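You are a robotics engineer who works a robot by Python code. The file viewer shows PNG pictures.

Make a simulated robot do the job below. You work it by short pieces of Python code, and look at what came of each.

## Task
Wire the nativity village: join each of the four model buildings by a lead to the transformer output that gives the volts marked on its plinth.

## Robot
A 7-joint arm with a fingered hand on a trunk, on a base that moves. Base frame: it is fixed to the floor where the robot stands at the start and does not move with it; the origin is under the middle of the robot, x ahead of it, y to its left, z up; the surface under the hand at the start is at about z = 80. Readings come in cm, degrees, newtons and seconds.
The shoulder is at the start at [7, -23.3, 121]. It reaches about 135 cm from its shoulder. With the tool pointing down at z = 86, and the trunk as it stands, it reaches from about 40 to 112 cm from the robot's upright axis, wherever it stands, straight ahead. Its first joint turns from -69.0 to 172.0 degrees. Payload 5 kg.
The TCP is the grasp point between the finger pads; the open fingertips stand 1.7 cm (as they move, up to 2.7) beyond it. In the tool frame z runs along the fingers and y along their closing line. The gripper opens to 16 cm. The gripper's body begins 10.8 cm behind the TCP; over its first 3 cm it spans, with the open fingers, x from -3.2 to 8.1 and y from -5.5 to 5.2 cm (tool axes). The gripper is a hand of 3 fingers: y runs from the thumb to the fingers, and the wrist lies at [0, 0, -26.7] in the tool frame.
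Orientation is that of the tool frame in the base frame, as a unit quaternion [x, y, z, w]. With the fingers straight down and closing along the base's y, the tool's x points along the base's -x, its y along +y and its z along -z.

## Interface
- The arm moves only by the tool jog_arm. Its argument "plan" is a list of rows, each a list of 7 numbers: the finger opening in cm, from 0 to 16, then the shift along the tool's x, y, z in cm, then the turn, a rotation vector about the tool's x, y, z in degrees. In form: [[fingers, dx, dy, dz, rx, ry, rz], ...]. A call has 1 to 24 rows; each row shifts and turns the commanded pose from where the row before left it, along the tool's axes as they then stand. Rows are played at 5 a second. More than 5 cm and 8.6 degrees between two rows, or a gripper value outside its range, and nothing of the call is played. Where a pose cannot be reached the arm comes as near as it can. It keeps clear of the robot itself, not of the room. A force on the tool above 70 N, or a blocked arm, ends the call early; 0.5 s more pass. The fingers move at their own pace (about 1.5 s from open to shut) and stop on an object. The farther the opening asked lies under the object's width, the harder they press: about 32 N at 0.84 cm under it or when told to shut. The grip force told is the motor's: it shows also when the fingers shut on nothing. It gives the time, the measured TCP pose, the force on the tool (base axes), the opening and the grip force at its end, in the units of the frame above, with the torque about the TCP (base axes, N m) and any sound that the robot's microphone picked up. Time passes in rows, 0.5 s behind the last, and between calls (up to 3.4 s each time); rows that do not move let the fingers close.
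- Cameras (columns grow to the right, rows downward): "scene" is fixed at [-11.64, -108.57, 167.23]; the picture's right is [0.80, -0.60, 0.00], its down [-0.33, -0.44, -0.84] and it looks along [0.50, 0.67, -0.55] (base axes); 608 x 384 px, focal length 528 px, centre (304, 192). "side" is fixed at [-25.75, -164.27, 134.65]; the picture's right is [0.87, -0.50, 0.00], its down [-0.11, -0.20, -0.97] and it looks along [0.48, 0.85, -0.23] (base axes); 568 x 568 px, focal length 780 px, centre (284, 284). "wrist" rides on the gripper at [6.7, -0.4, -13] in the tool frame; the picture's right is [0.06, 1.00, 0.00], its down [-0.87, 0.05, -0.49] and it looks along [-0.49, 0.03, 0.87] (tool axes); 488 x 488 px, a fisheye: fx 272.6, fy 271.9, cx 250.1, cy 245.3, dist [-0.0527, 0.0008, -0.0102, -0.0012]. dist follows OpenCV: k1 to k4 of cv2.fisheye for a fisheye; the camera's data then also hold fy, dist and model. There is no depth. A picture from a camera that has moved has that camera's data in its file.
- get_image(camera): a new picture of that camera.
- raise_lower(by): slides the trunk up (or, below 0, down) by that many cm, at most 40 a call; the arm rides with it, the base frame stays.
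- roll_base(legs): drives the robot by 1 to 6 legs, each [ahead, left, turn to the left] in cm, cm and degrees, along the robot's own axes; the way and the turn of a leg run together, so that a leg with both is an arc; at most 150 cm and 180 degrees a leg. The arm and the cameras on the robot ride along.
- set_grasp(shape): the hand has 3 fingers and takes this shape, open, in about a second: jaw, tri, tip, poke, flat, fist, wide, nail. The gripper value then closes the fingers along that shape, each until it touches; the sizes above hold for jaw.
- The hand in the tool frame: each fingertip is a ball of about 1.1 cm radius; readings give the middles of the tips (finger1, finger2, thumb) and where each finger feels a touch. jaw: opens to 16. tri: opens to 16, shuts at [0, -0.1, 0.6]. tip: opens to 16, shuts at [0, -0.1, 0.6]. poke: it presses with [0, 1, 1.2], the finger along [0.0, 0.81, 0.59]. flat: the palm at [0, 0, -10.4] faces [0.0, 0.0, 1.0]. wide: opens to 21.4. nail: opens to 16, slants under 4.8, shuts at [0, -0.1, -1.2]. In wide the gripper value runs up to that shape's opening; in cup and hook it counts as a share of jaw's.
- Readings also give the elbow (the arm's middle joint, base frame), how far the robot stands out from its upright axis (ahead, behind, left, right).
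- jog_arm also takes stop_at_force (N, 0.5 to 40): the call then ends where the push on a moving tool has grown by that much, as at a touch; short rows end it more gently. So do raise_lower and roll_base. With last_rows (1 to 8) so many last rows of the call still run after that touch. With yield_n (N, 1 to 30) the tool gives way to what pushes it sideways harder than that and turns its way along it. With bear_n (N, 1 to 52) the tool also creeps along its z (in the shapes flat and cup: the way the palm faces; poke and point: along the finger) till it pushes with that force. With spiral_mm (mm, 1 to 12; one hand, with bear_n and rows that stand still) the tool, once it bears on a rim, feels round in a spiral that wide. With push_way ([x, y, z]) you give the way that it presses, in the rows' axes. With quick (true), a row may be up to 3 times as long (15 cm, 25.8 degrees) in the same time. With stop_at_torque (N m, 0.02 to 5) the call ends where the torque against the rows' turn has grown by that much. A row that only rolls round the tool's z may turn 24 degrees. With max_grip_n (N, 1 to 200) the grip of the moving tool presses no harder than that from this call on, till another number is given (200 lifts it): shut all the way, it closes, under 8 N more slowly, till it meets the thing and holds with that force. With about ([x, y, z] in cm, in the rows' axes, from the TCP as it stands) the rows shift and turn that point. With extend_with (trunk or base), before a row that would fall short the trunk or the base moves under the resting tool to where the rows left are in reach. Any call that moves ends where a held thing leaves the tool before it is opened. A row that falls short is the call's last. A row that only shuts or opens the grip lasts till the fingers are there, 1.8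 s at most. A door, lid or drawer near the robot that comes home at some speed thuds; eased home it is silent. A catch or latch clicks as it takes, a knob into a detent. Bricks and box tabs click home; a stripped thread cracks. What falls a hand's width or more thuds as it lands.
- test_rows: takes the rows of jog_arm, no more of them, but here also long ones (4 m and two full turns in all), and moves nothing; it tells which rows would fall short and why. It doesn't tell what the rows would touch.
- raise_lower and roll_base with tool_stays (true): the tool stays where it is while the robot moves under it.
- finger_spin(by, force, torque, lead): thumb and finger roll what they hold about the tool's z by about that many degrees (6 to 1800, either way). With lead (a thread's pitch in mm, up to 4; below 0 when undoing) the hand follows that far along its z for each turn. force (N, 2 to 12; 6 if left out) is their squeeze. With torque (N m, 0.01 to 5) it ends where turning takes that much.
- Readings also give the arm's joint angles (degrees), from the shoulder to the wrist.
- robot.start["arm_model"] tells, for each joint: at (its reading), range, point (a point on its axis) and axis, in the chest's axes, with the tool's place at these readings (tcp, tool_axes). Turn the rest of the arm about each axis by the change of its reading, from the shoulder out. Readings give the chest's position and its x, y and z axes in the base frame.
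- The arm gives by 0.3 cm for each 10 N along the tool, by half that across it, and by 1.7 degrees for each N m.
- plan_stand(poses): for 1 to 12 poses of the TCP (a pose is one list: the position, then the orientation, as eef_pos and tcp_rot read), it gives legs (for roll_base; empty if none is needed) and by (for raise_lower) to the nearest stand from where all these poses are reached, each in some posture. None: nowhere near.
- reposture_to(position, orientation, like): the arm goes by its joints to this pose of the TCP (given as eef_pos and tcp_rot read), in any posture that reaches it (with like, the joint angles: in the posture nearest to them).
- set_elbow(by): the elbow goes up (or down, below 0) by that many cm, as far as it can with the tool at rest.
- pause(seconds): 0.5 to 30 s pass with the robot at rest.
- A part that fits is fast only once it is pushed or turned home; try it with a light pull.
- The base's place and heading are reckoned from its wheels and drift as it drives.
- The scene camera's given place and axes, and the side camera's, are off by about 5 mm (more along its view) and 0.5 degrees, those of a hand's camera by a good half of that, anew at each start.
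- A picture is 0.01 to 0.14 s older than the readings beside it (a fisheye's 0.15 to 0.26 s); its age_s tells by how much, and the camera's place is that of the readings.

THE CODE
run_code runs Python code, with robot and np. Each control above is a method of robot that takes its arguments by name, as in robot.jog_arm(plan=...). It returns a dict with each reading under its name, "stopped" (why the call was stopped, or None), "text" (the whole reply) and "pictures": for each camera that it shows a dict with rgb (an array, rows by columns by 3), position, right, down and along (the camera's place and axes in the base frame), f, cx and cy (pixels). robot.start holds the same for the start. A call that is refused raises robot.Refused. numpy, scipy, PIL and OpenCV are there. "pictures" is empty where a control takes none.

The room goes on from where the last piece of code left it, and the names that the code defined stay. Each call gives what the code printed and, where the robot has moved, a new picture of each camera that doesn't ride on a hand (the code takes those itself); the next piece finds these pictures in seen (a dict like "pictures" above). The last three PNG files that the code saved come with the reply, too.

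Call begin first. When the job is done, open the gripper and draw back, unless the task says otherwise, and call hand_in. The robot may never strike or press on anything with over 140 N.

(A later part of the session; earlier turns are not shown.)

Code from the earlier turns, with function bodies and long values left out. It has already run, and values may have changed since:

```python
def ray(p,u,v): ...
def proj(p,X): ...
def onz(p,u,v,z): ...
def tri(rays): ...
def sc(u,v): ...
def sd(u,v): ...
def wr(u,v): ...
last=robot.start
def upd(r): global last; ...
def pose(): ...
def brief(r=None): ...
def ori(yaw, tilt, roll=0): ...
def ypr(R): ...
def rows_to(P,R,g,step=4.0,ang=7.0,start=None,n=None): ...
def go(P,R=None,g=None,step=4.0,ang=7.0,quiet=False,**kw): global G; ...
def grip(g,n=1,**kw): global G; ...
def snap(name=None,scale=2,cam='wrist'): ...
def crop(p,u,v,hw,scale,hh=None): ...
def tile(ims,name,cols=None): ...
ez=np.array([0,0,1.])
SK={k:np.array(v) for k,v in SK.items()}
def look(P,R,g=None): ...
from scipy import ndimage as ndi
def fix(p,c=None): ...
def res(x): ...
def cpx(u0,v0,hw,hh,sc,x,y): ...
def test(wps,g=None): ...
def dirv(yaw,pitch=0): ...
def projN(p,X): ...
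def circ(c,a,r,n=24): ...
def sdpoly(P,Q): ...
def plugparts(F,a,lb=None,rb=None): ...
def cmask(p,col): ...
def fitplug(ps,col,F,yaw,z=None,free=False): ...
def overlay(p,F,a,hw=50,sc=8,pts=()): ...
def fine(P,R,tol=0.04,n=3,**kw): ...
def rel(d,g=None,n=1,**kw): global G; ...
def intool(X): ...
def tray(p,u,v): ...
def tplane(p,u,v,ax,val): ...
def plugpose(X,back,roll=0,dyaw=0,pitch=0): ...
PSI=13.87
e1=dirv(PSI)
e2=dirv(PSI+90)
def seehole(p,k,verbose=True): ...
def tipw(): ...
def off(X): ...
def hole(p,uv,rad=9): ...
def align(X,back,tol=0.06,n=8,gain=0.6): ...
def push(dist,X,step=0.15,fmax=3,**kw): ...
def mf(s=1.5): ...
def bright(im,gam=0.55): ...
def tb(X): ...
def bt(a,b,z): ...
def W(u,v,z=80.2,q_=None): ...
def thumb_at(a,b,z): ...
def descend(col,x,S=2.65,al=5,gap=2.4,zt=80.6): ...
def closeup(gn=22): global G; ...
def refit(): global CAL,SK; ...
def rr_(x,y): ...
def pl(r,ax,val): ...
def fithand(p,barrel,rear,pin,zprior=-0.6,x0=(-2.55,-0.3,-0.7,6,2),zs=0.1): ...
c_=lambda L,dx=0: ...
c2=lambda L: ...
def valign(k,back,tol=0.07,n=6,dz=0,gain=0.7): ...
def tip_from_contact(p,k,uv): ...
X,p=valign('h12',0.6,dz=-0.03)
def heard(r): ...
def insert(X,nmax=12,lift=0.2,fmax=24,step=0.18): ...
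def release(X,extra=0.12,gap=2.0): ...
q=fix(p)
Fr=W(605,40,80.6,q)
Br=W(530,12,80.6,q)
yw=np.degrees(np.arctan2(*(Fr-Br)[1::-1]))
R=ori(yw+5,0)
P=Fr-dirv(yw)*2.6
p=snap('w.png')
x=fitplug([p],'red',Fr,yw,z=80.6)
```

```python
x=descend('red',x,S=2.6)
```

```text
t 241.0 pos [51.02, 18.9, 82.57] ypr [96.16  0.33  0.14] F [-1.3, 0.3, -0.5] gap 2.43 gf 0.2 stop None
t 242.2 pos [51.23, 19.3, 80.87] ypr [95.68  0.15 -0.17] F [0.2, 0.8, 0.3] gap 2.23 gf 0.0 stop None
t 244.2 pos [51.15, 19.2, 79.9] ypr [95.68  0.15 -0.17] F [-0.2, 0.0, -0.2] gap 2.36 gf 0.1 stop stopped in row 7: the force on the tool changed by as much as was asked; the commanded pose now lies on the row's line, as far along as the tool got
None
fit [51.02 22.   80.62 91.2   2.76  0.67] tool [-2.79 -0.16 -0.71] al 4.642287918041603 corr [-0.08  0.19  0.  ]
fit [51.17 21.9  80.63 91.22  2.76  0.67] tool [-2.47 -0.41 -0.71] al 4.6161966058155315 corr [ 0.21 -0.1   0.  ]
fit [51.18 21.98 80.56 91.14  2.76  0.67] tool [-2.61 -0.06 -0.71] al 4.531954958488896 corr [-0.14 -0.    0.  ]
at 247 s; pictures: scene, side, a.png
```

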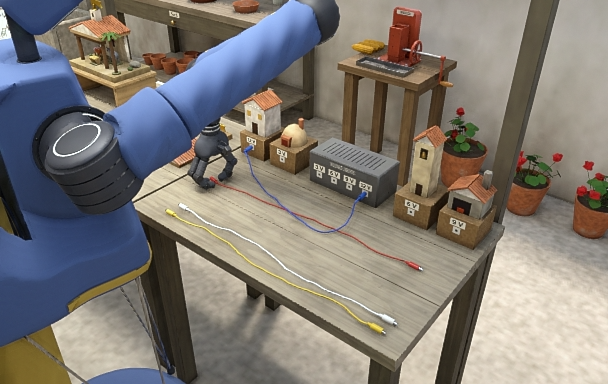

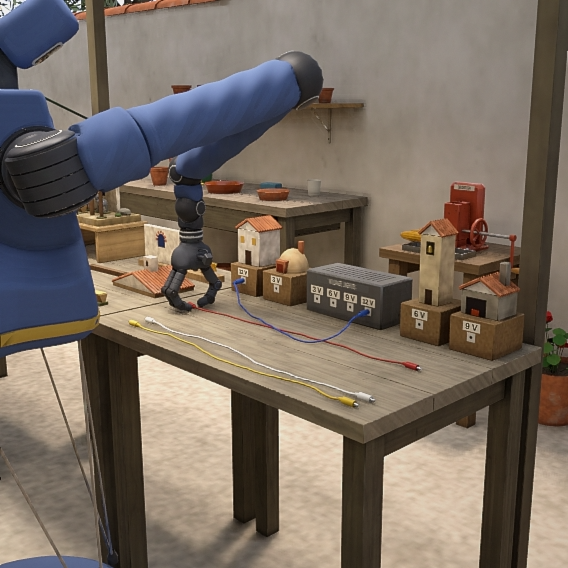

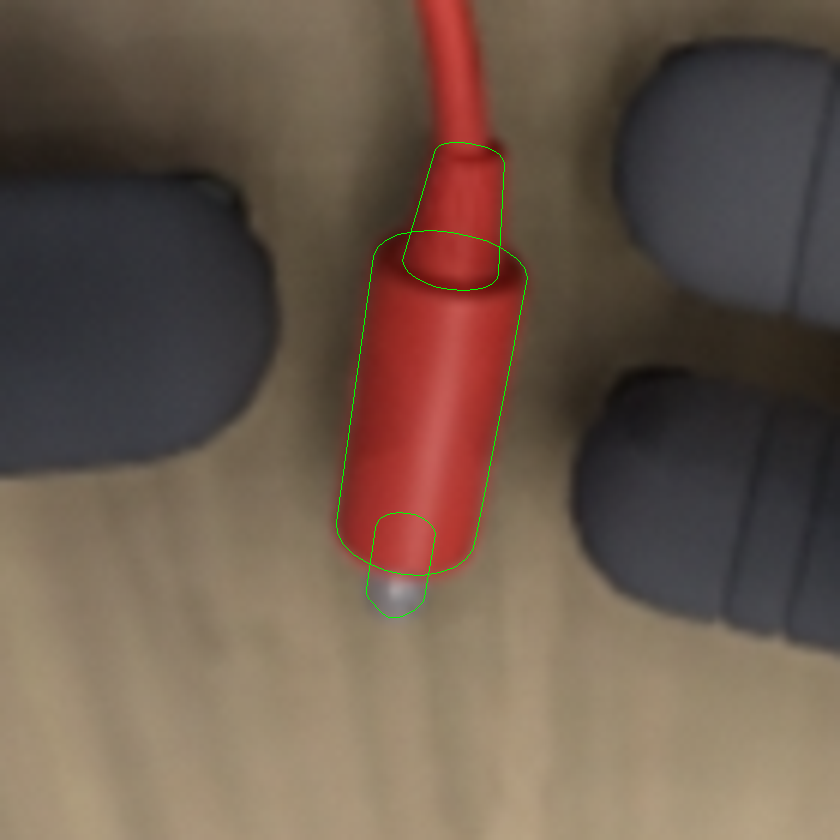

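```python
PP=closeup(22)
```

```text
0.52 [[1.29, 0.39, -0.84], [-1.32, 0.55, -0.71], [-0.09, -0.72, -0.97]] [51.35, 19.32, 79.95]
0.46 [[1.28, 0.48, -0.74], [-1.33, 0.47, -0.98], [-0.07, -0.65, -0.94]] None
0.22 [[1.22, 0.35, -0.37], [-1.43, 0.38, -0.88], [-0.3, -0.57, -0.72]] 22.1
0.22 [[1.23, 0.29, -0.39], [-1.49, 0.41, -0.88], [-0.32, -0.57, -0.74]] [[1.47, 1.16, -1.21], [-1.45, 1.13, -1.22], [0.07, -1.4, -1.3]]
at 255 s; pictures: scene, side, a.png
```

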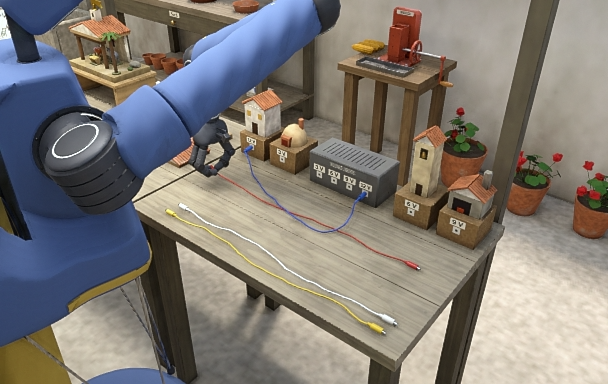

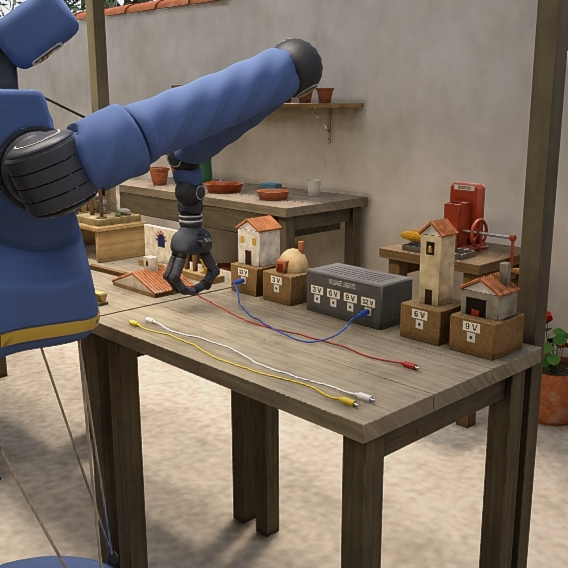

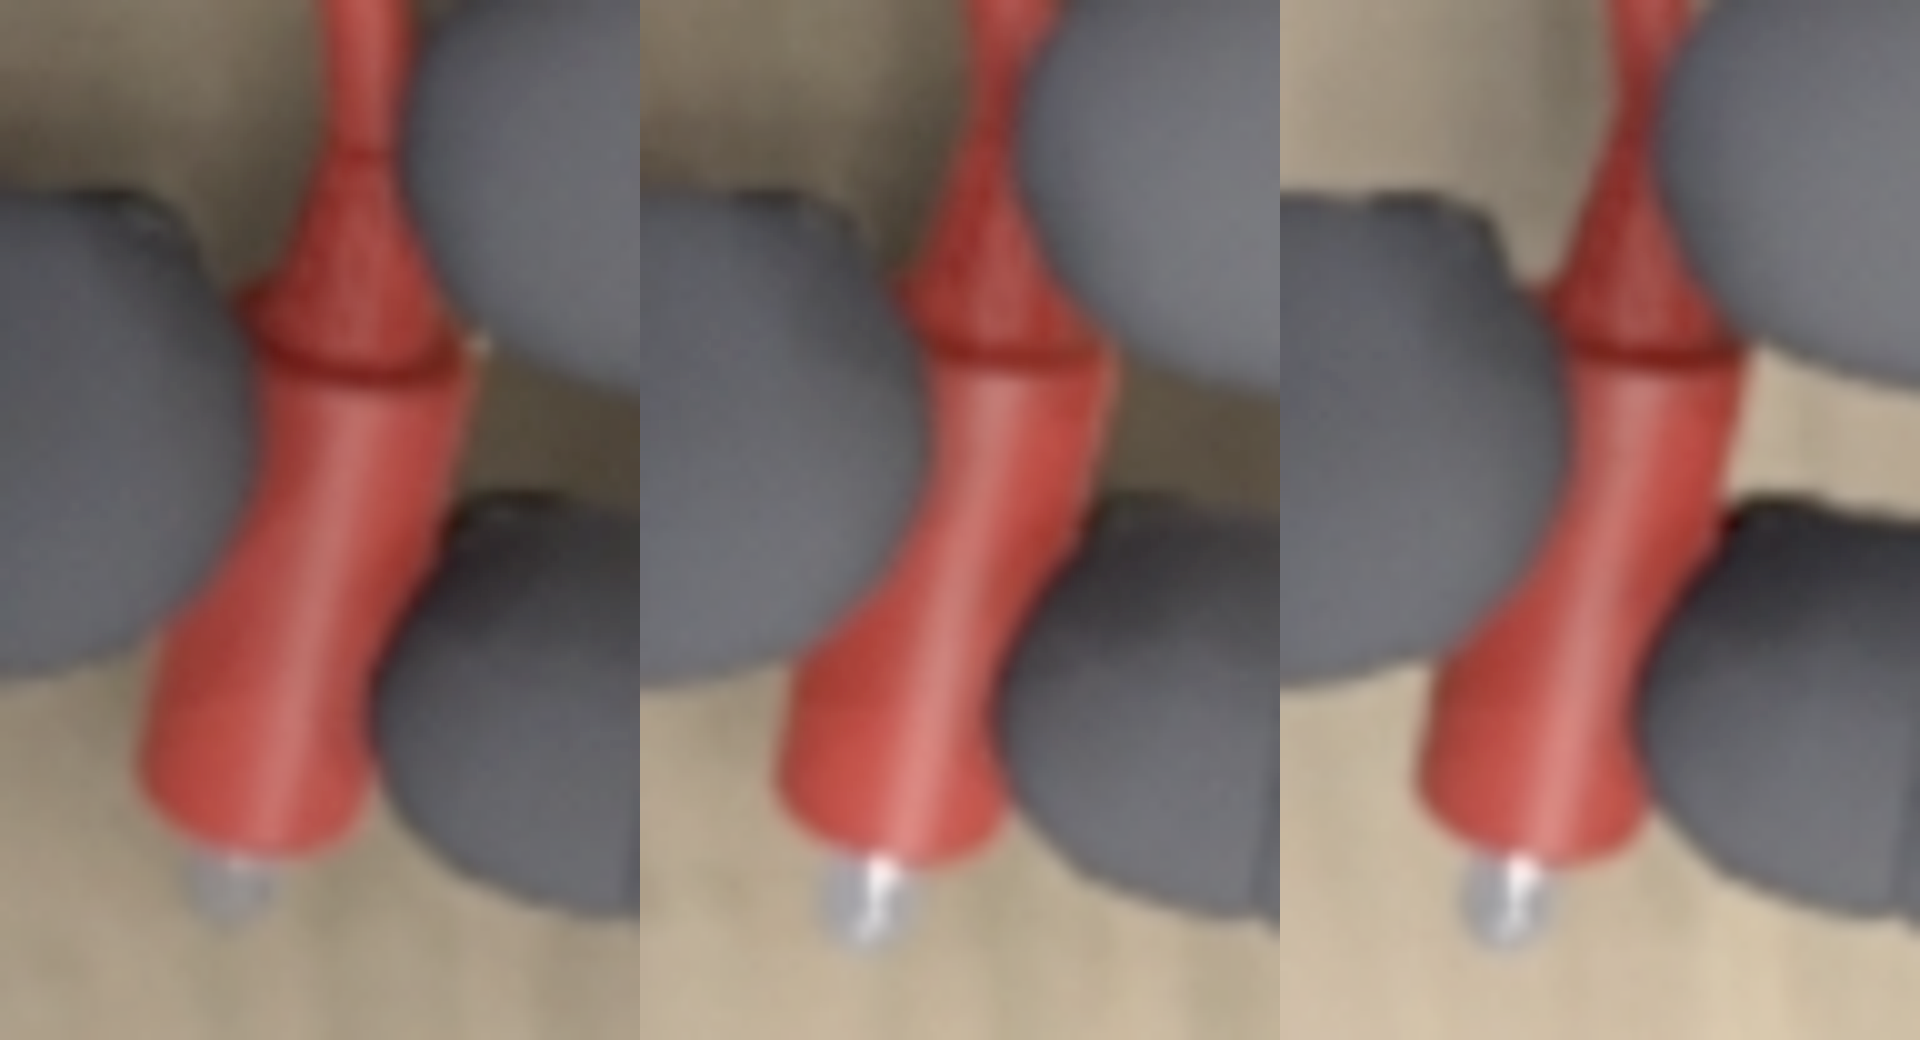

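```python
TIP=np.array([-3.55,-0.4,-0.9]);AL=8
go(bt(55,-4,88),ori(65,0),step=1.5,ang=5)
go(bt(59,-18,88),ori(30,0),step=1.5,ang=5)
P,R=plugpose(SK['t9'],5,roll=-5)
go(P+ez*3,R,step=1.5,ang=5,stop_at_force=6)
upd(robot.pause(seconds=.5));print(last['touch'],last['finger_gap'],last['grasp_force'])
p=snap('w.png')
```

```text
t 257.1 pos [54.3, 9.16, 88.0] ypr [65.09  0.25 -0.03] F [0.8, -0.8, -0.5] gap 0.22 gf 21.8 stop None
t 259.6 pos [61.47, -3.21, 88.08] ypr [30.13 -0.25 -0.05] F [0.5, -0.4, -0.4] gap 0.22 gf 22.2 stop None
t 266.0 pos [70.75, -14.65, 86.15] ypr [21.61 -0.65 -5.25] F [0.9, -0.8, 0.0] gap 0.22 gf 22.0 stop None
[[1.21, 0.29, -0.36], [-1.53, 0.4, -0.92], [-0.31, -0.61, -0.78]] 0.22 21.7
at 267 s; pictures: scene, side, w.png
```

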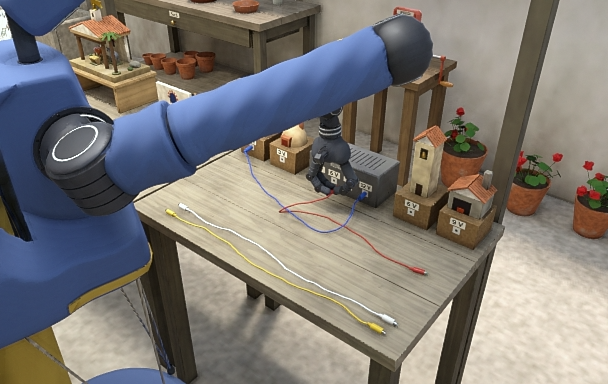

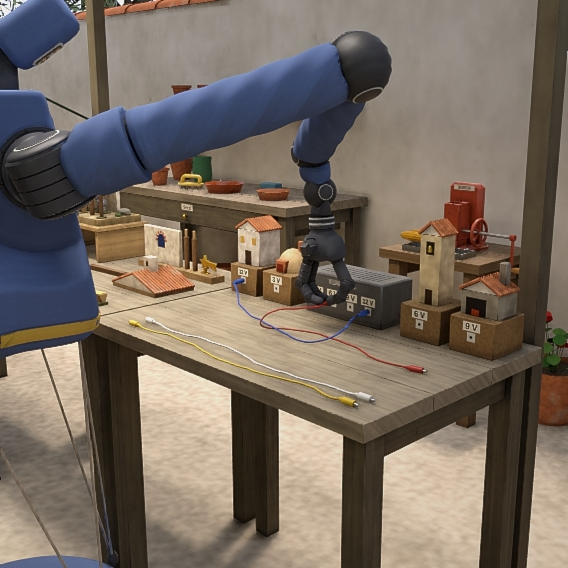

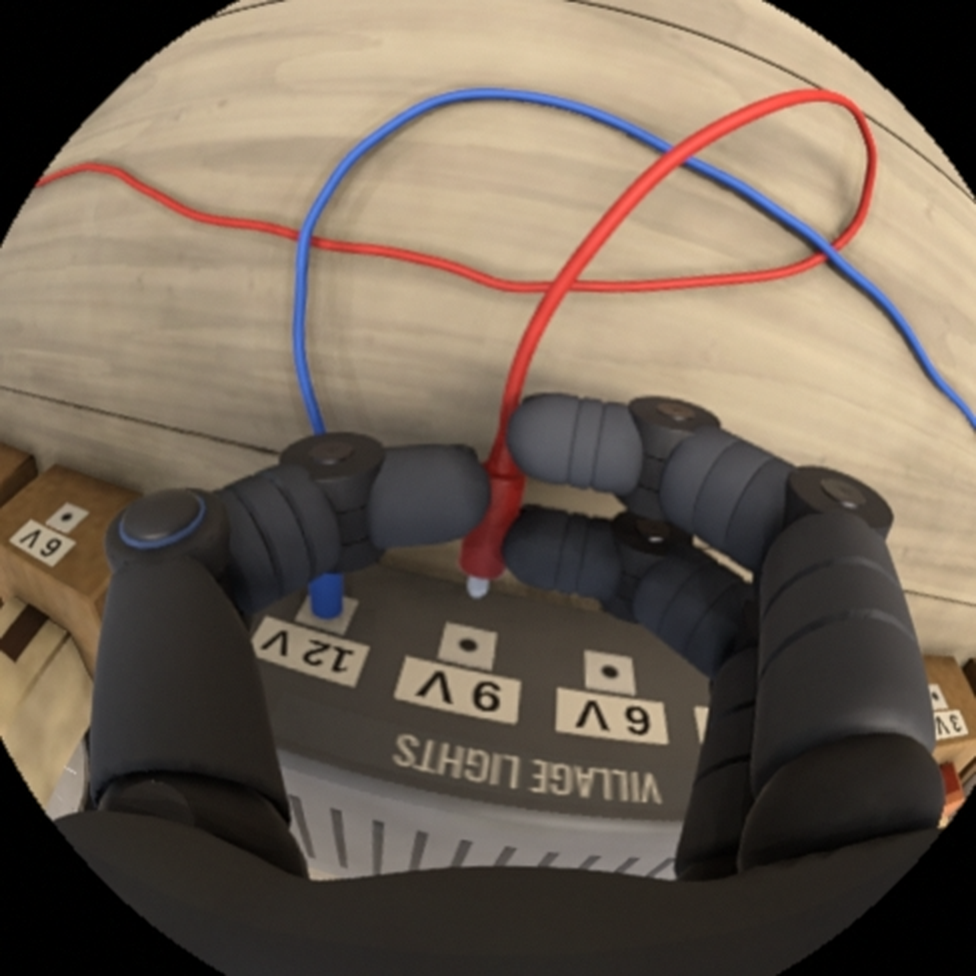

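```python
P,R=plugpose(SK['t9'],2.2,roll=-5)
go(P,R,step=0.8,stop_at_force=4)
upd(robot.pause(seconds=.5));p=snap();print(last['touch'])
bright(crop(p,243,275,42,10,58),.65).save('a.png')
```

```text
t 268.8 pos [73.55, -13.54, 83.2] ypr [21.95 -0.67 -4.66] F [-0.4, 1.6, 0.7] gap 0.22 gf 22.3 stop None
[[1.2, 0.29, -0.39], [-1.51, 0.41, -0.88], [-0.29, -0.6, -0.68]]
at 269 s; pictures: scene, side, a.png
```

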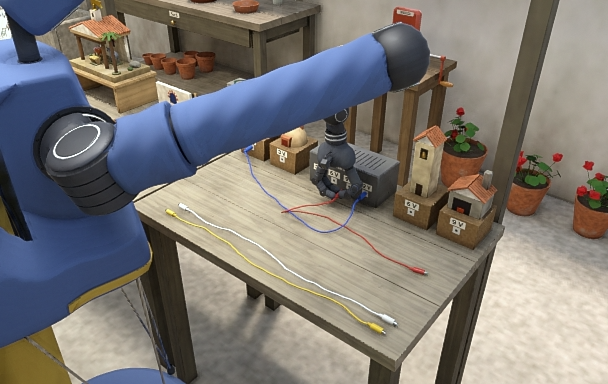

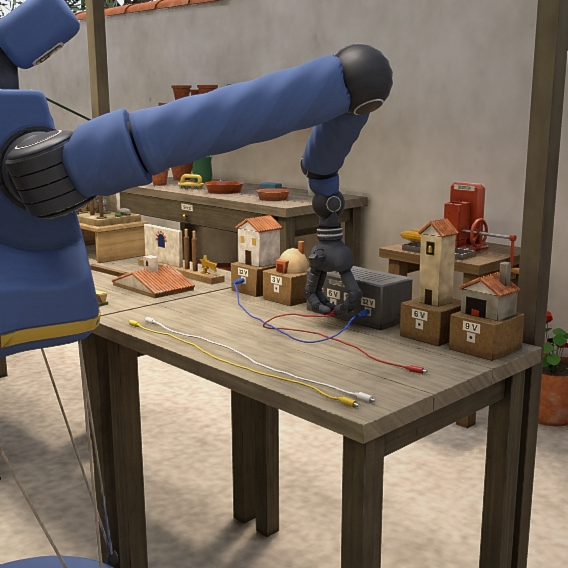

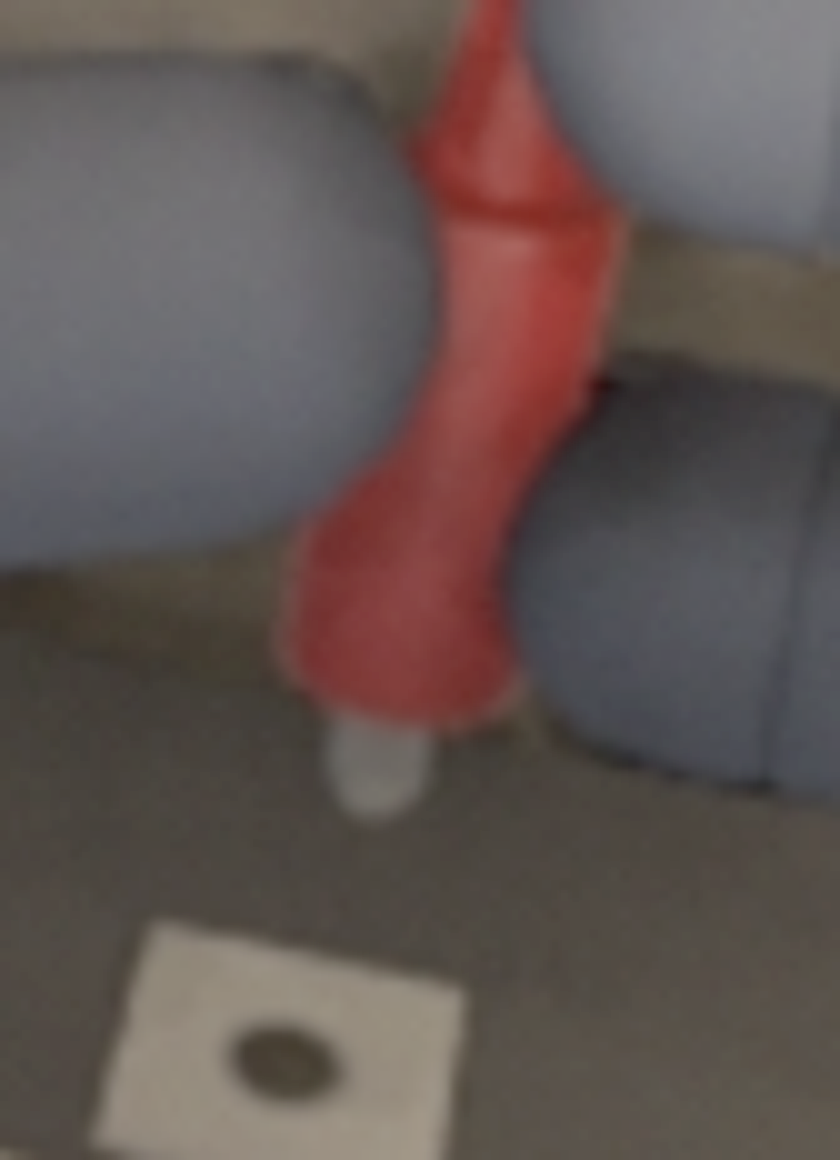

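```python
def settip(p,xy,z):
    global TIP
    u,v=cpx(243,275,42,58,10,*xy);TIP=tplane(p,u+0.1,v-0.8,2,z);print('TIP',TIP)
def approach(k,back=0.7):
    d=off(SK[k]);rel(e1*(-back-0.2-d[0])-e2*d[1]-ez*d[2],n=2,stop_at_force=4)
    X,p=valign(k,back)
    im1=bright(crop(p,240,285,32,12),.6)
    r=push(back+0.45,X,step=0.12,fmax=2.5);print(mf(.6))
    p=snap();tile([im1,bright(crop(p,240,285,32,12),.6)],'a.png')
    return X,p
settip(p,(372,825),-0.9)
X,p=approach('t9')
```

```text
TIP [-3.82 -0.35 -0.9 ]
  vis off [-0.96  0.05 -0.18]
  vis off [-0.72 -0.18  0.02]
  vis off [-0.57  0.09  0.1 ]
  vis off [-0.8   0.09 -0.02]
  vis off [-0.7  -0.06 -0.07]
off [ 0.31 -0.1  -0.04] F(e1,e2,z) [ 0.44 -0.73 -0.5 ] gap 0.22 touch [[1.18, 0.34, -0.43], [-1.51, 0.4, -0.9], [-0.33, -0.52, -0.71]] None []
[-0.   -0.06 -0.35]
at 277 s; pictures: scene, side, a.png
```

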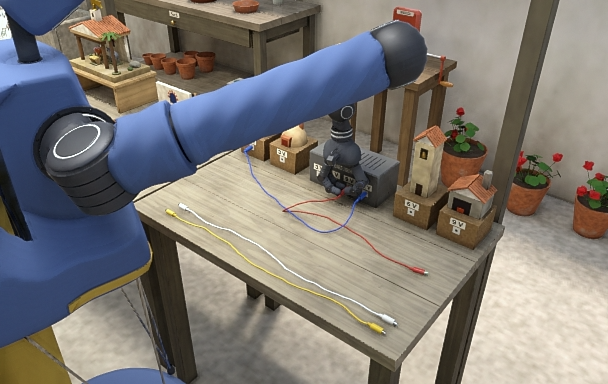

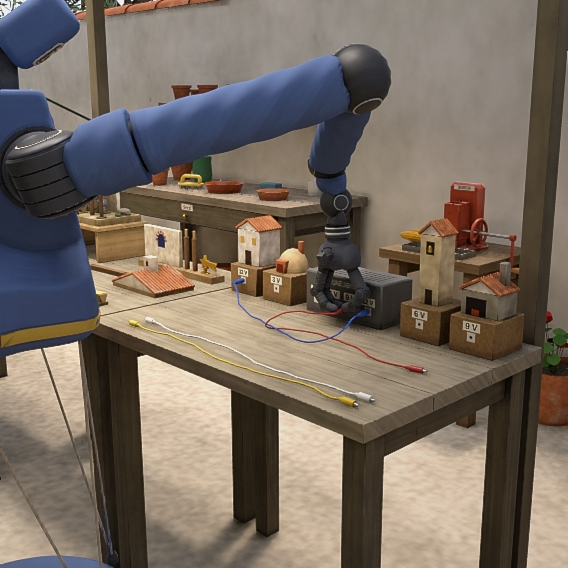

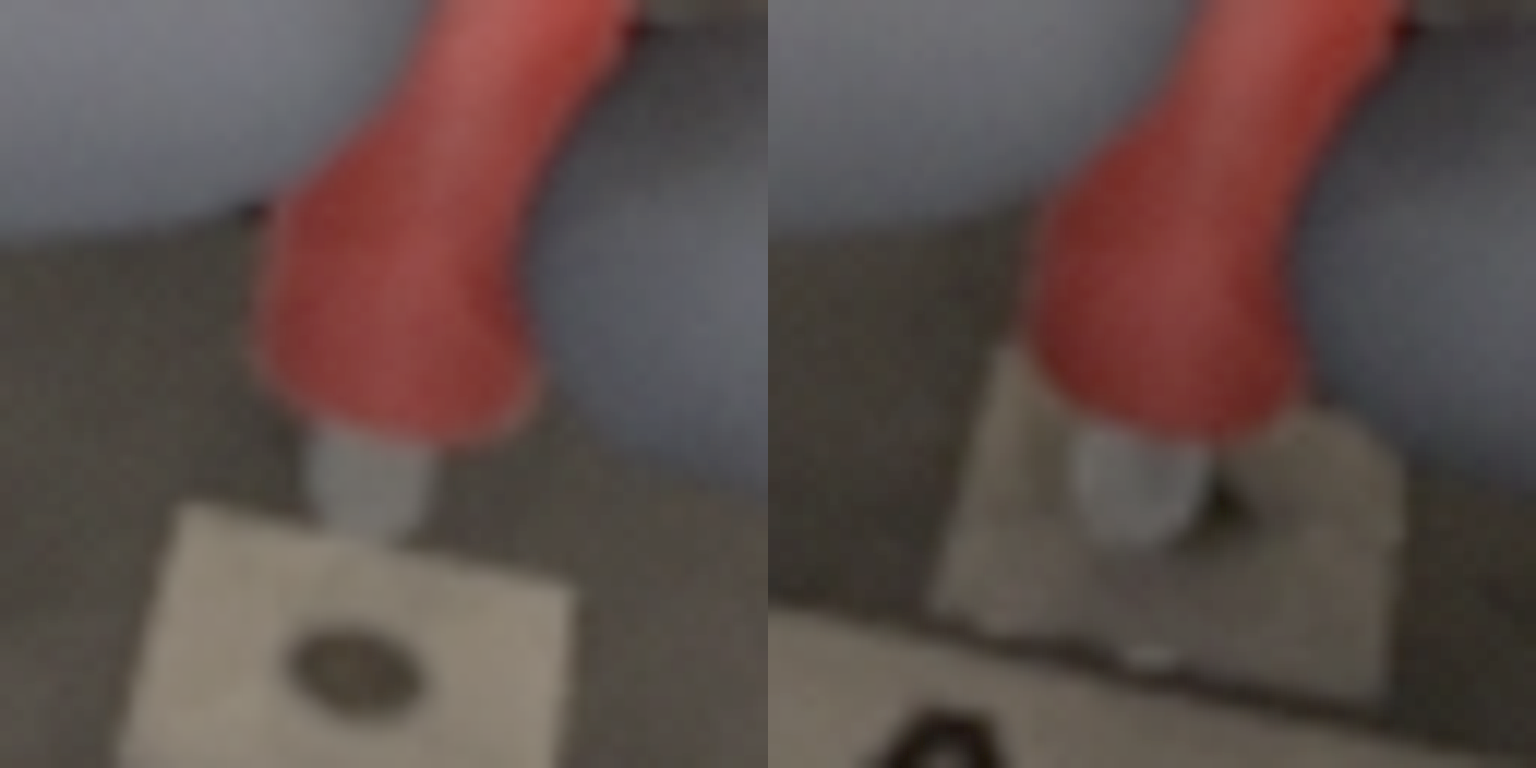

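```python
TIP=tplane(p,*cpx(240,285,32,32,12,1135-768,543),2,-1.2);print(TIP,off(X))
rel(-e1*0.4)
X,p=valign('t9',0.6)
im1=bright(crop(p,240,285,32,12),.6)
r=push(1.0,X,step=0.12,fmax=2.5);print(mf(.6))
p=snap();tile([im1,bright(crop(p,240,285,32,12),.6)],'a.png')
```

```text
[-3.42 -0.44 -1.2 ] [-0.07 -0.22  0.27]
  vis off [-0.43 -0.23  0.35]
  vis off [-0.44 -0.17 -0.11]
  vis off [-0.65  0.02  0.08]
  vis off [-0.65  0.02  0.08]
  vis off [-0.59 -0.05  0.03]
off [ 0.18 -0.13  0.15] F(e1,e2,z) [ 0.56 -0.65 -0.5 ] gap 0.25 touch [[1.24, 0.35, -0.37], [-1.45, 0.48, -0.89], [-0.27, -0.61, -0.73]] stopped in row 8: the force on the tool changed by as much as was asked; the commanded pose now lies on the row's line, as far along as the tool got []
[ 0.68 -1.53 -0.45]
at 285 s; pictures: scene, side, a.png
```

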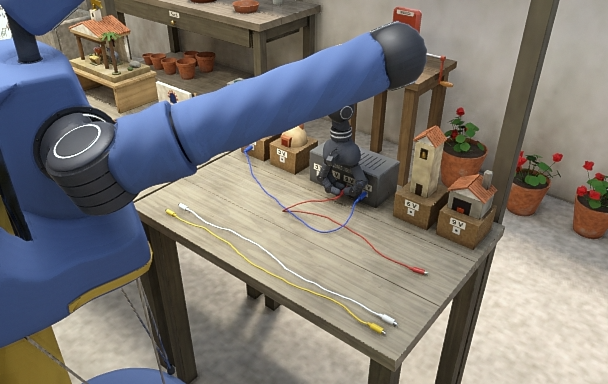

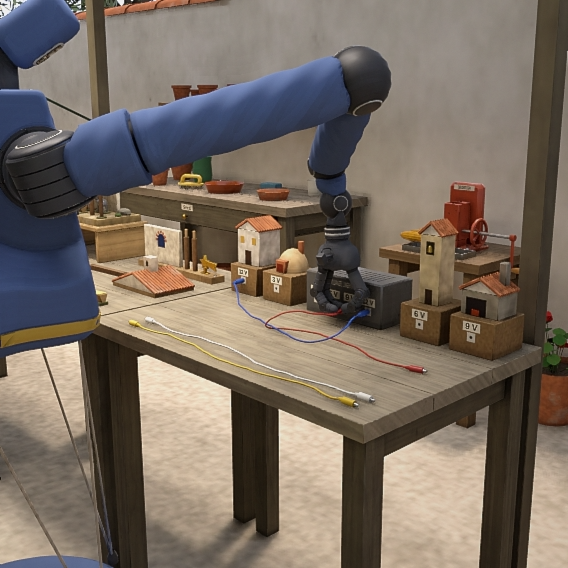

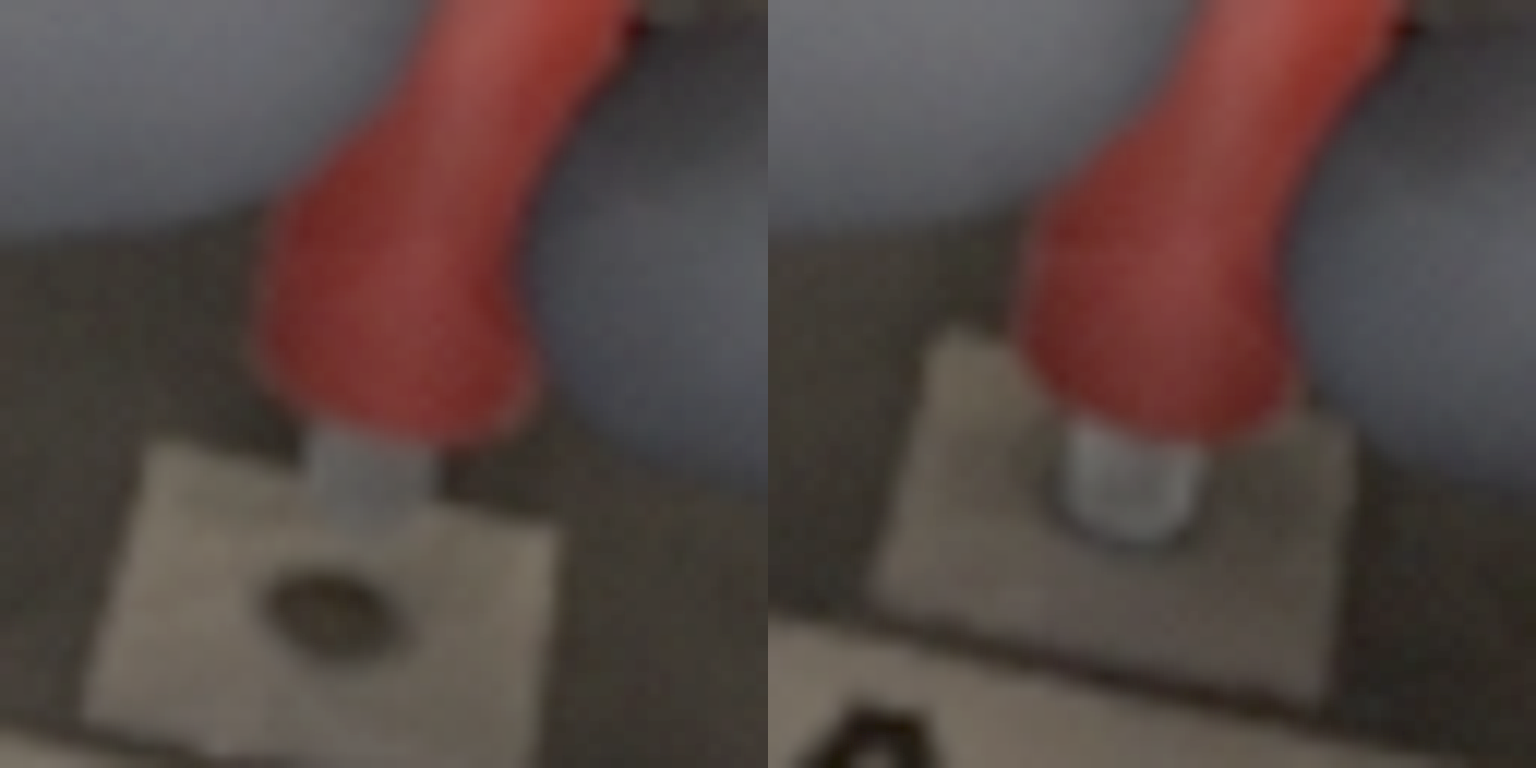

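```python
grip(0,3,max_grip_n=25)
ok=insert(X,nmax=9,lift=0.4,fmax=20)
```

```text
0 off [ 0.21 -0.14  0.13] F [-3.3   0.21  0.79] gf 25.1 gap 0.19 tq [0.03, -0.07, 0.02] t2 [-1.44, 0.39, -0.92] [] 
1 off [ 0.31 -0.04  0.16] F [-5.91 -0.32 -0.9 ] gf 25.2 gap 0.21 tq [0.03, -0.01, -0.02] t2 [-1.51, 0.33, -0.88] [] 
2 off [ 0.44 -0.05  0.29] F [-9.01  0.26 -2.76] gf 25.0 gap 0.17 tq [-0.03, 0.01, -0.01] t2 [-1.34, 0.44, -0.85] [] 
3 off [ 0.65 -0.08  0.34] F [-12.88  -0.98  -0.55] gf 24.9 gap 0.18 tq [0.02, -0.06, -0.03] t2 [-1.41, 0.41, -0.78] [] 
4 off [ 0.84 -0.19  0.31] F [-11.05   1.11  -1.02] gf 24.4 gap 0.17 tq [-0.03, 0.0, -0.01] t2 [-1.41, 0.43, -0.79] [] 
5 off [ 0.86 -0.11  0.16] F [-12.55   0.71   0.17] gf 25.4 gap 0.17 tq [-0.01, -0.09, 0.0] t2 [-1.36, 0.37, -0.83] ['heard: snap']
at 294 s; pictures: scene, side, a.png
```

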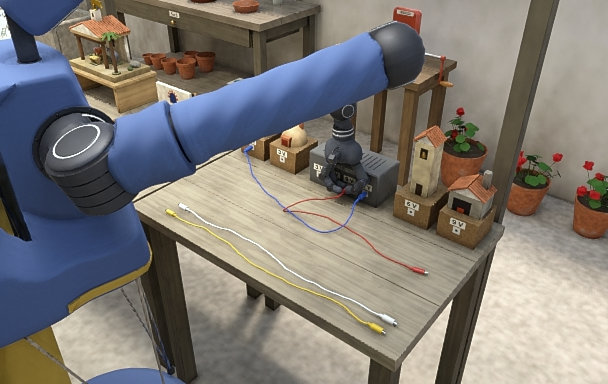

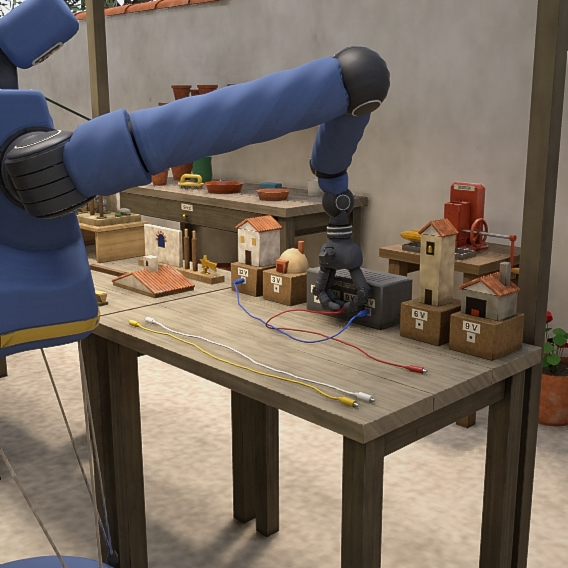

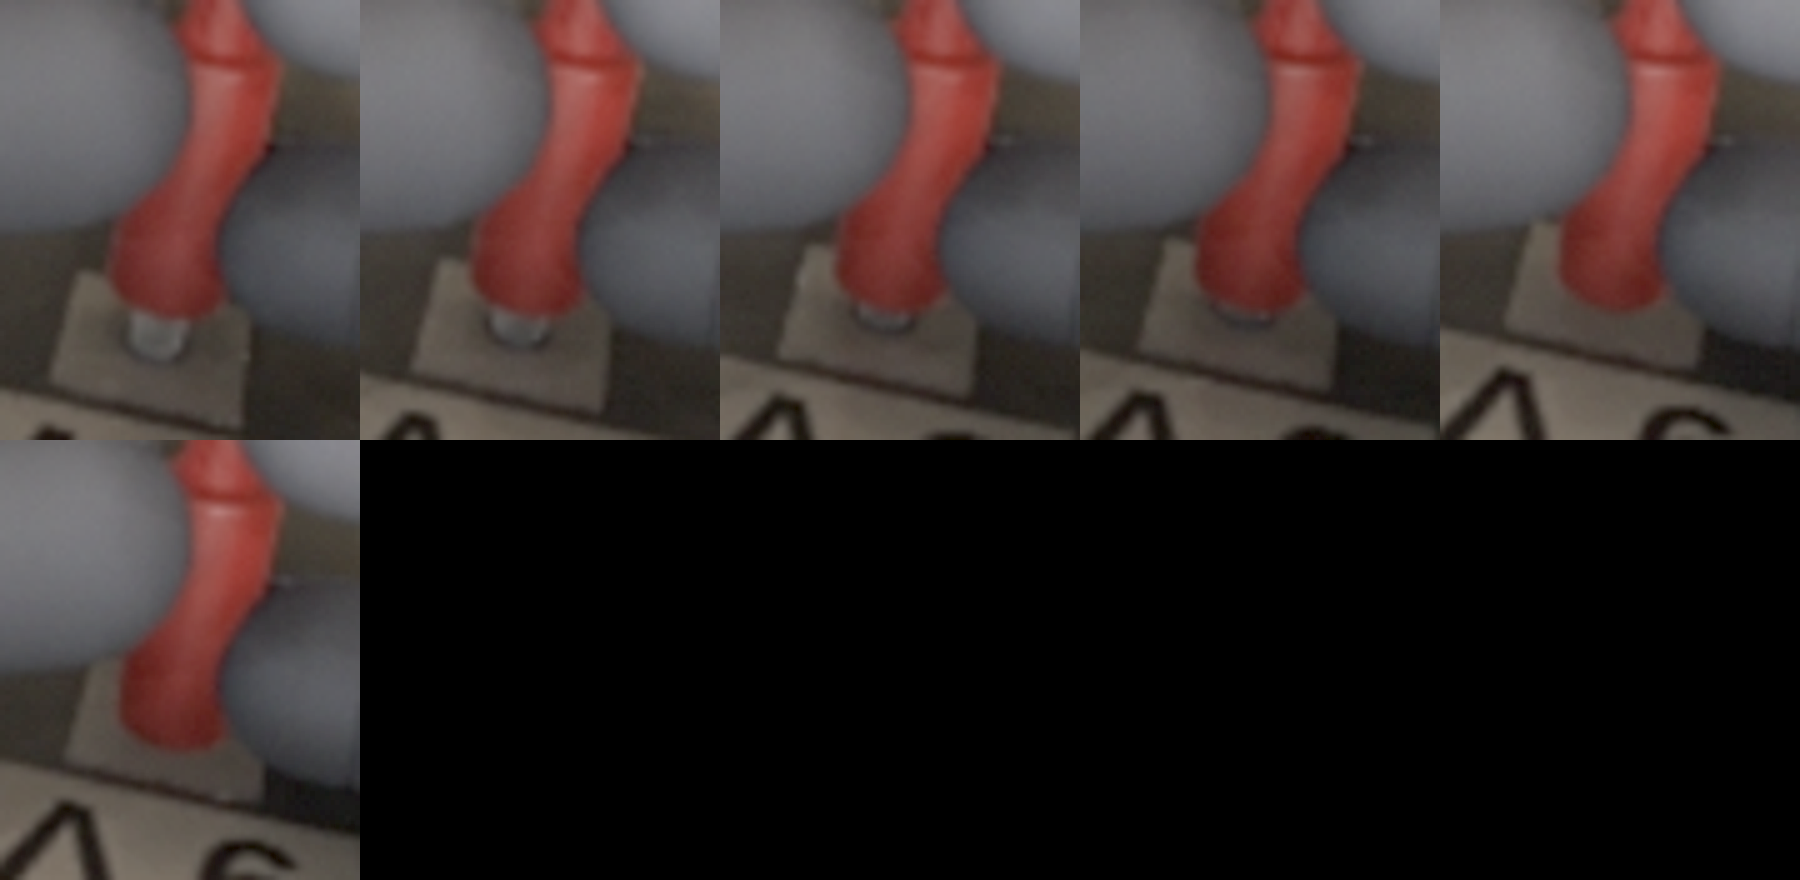

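```python
p=release(X,gap=1.9)
```

```text
seat [-13.7    0.45   0.37] [ 0.86 -0.11  0.15] []
[-13.83   0.47   0.41] [ 0.86 -0.11  0.15] []
[-9.57  0.53  0.01] [ 0.86 -0.11  0.17] []
[-4.12  0.35 -0.6 ] [ 0.85 -0.1   0.18] []
[-2.1   0.88 -1.28] [ 0.85 -0.11  0.19] []
[ 1.85 -0.06 -1.12] [ 0.99 -0.13  0.27] []
1.86 None []
t 302.0 pos [75.79, -13.14, 85.02] ypr [21.84 -0.64 -4.55] F [-0.9, 0.3, 0.5] gap 1.86 gf 0.1 stop None
t 303.7 pos [74.44, -13.5, 87.4] ypr [21.83 -0.55 -4.68] F [0.5, -0.2, 0.1] gap 1.86 gf 0.0 stop None
at 304 s; pictures: scene, side, w.png
```

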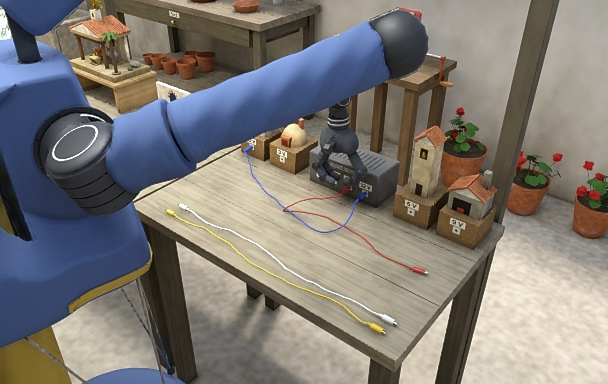

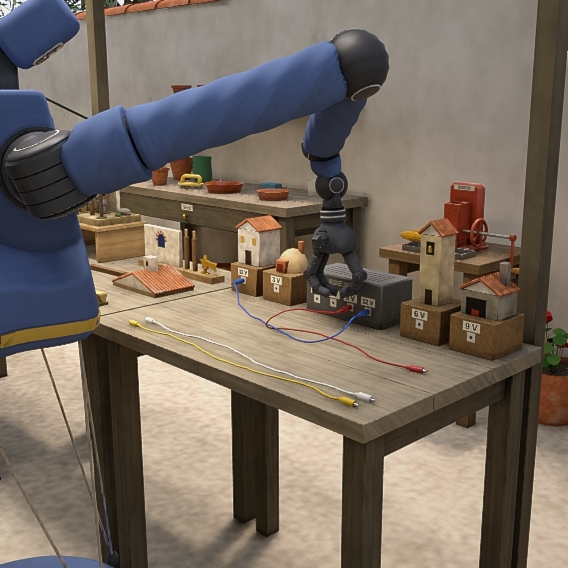

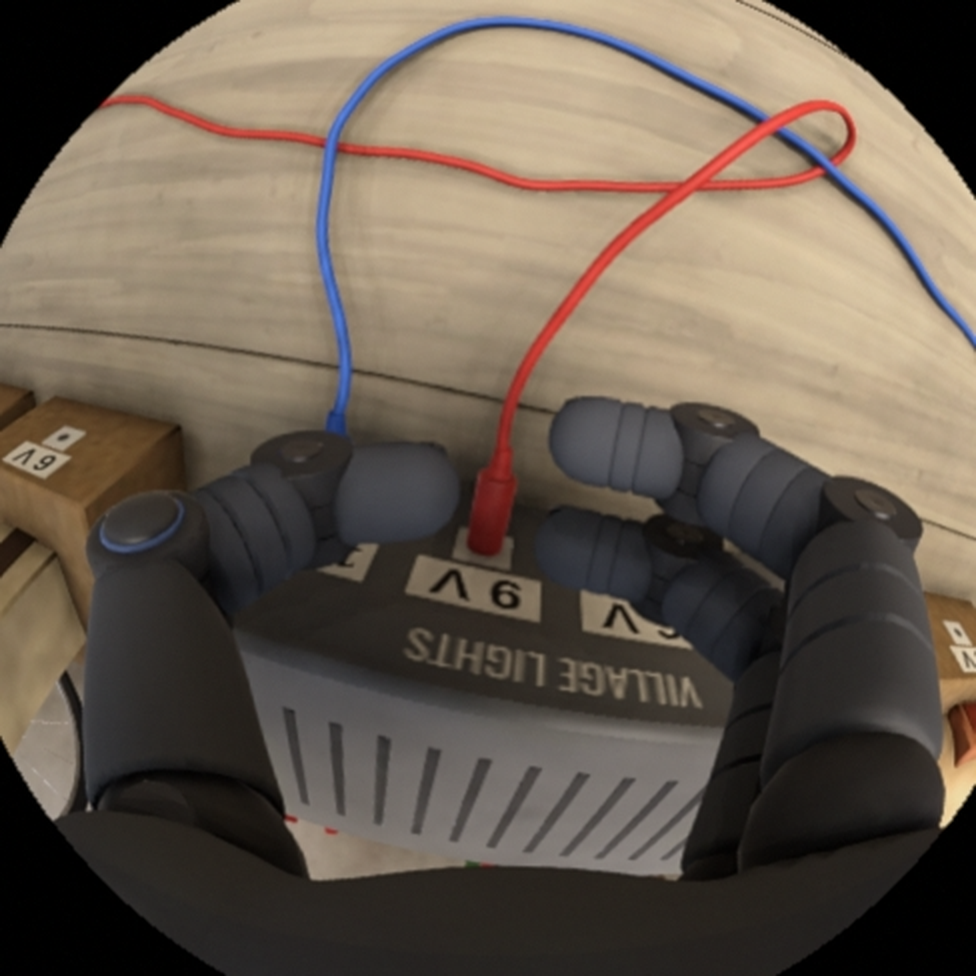

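```python
go(pose()[0]-e1*4+ez*4,ori(PSI,0),g=3.3)
go([68,-35,91],ori(-40,0))
go([70.5,-46,86.5],ori(-72,0));upd(robot.pause(seconds=.7))
p=snap('w.png')
def findplug(p,col,yaw,zt=80.6):
    M=cmask(p,col)>0.6;M[330:]=0;M[:,:150]=0;M[:,350:]=0
    D=ndi.distance_transform_edt(M);v,u=np.unravel_index(np.argmax(ndi.gaussian_filter(D,2)),D.shape)
    C=onz(fix(p),u,v,zt);x=fitplug([p],col,C+dirv(yaw)*1.4,yaw,z=zt);print(x,tb(x[:3]));return x
x=findplug(p,'red',-77);overlay(p,x[:3],dirv(x[3]),50,6).save('a.png')
```

```text
t 305.0 pos [70.62, -14.44, 91.16] ypr [14.14  0.13  0.1 ] F [0.6, -0.3, -0.8] gap 3.08 gf 0.1 stop None
t 307.7 pos [68.06, -35.08, 91.34] ypr [-39.99  -0.32  -0.12] F [-0.7, 0.8, 0.5] gap 3.08 gf 0.0 stop None
t 309.2 pos [70.24, -46.18, 86.59] ypr [-72.18  -0.32   0.05] F [0.6, -0.3, 0.9] gap 3.08 gf 0.0 stop None
[ 71.25 -49.16  80.6  -62.41   2.75   0.65] [ 57.38 -64.8   80.6 ]
at 310 s; pictures: scene, side, w.png, a.png
```

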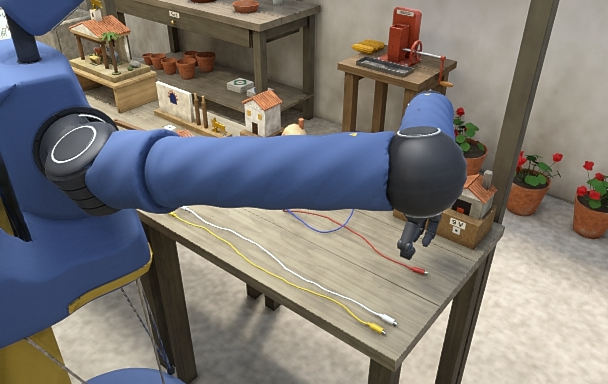

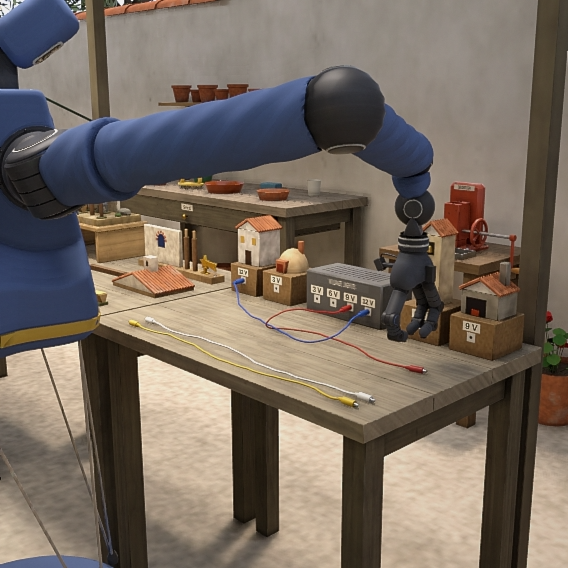

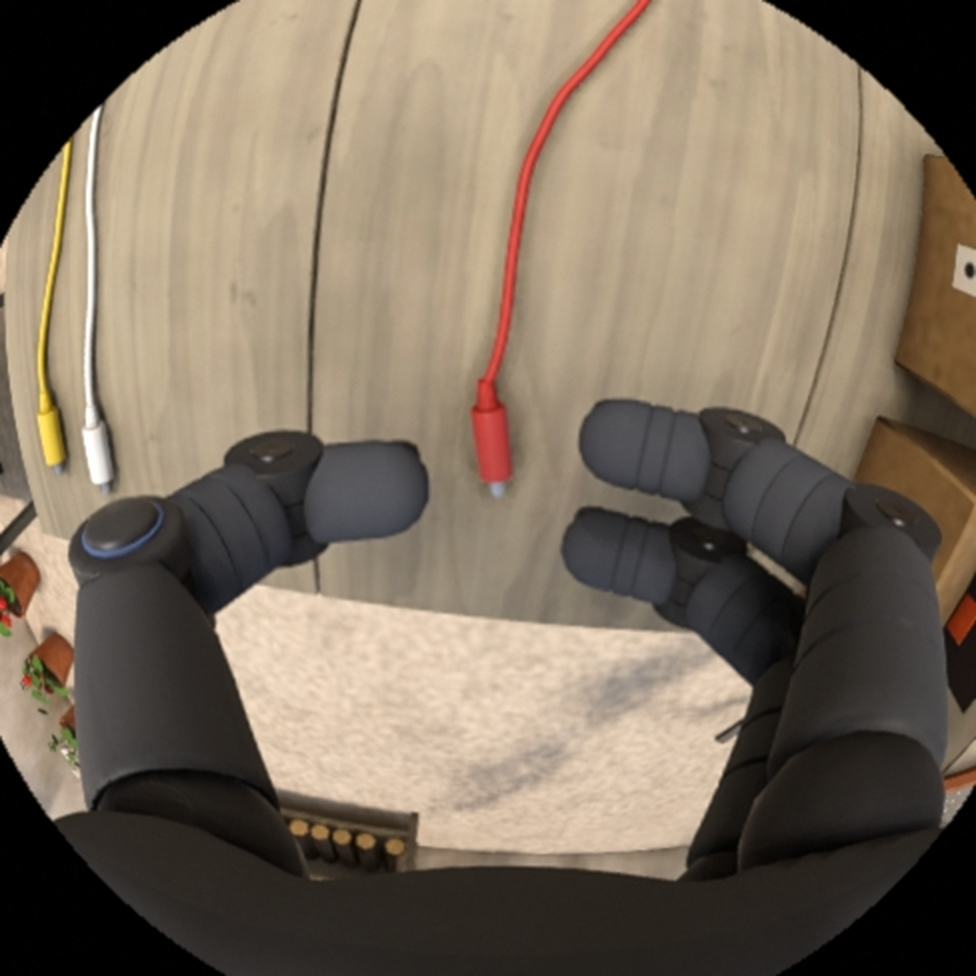

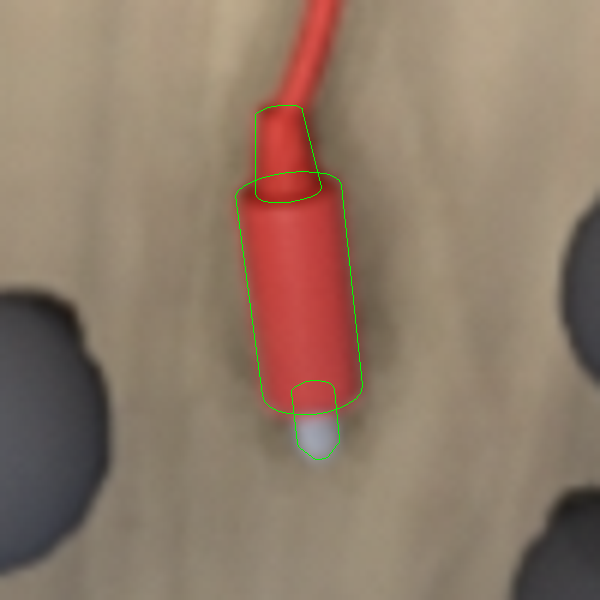

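```python
x=descend('red',x,S=2.65,gap=2.6)
```

```text
t 311.0 pos [70.13, -46.59, 82.44] ypr [-57.33   0.57  -0.08] F [0.2, -0.9, 0.6] gap 2.54 gf 0.1 stop None
t 312.3 pos [70.12, -47.01, 80.94] ypr [-58.    -0.14  -0.21] F [-1.3, -1.2, 0.5] gap 2.54 gf 0.1 stop None
t 314.4 pos [70.11, -46.95, 79.99] ypr [-58.    -0.1   -0.06] F [-0.5, -0.3, -0.2] gap 2.6 gf 0.0 stop stopped in row 8: the force on the tool changed by as much as was asked; the commanded pose now lies on the row's line, as far along as the tool got
None
fit [ 71.33 -49.27  80.71 -62.73   2.75   0.66] tool [-2.62 -0.19 -0.73] al 4.7274967957643526 corr [0.02 0.03 0.  ]
at 315 s; pictures: scene, side, a.png
```

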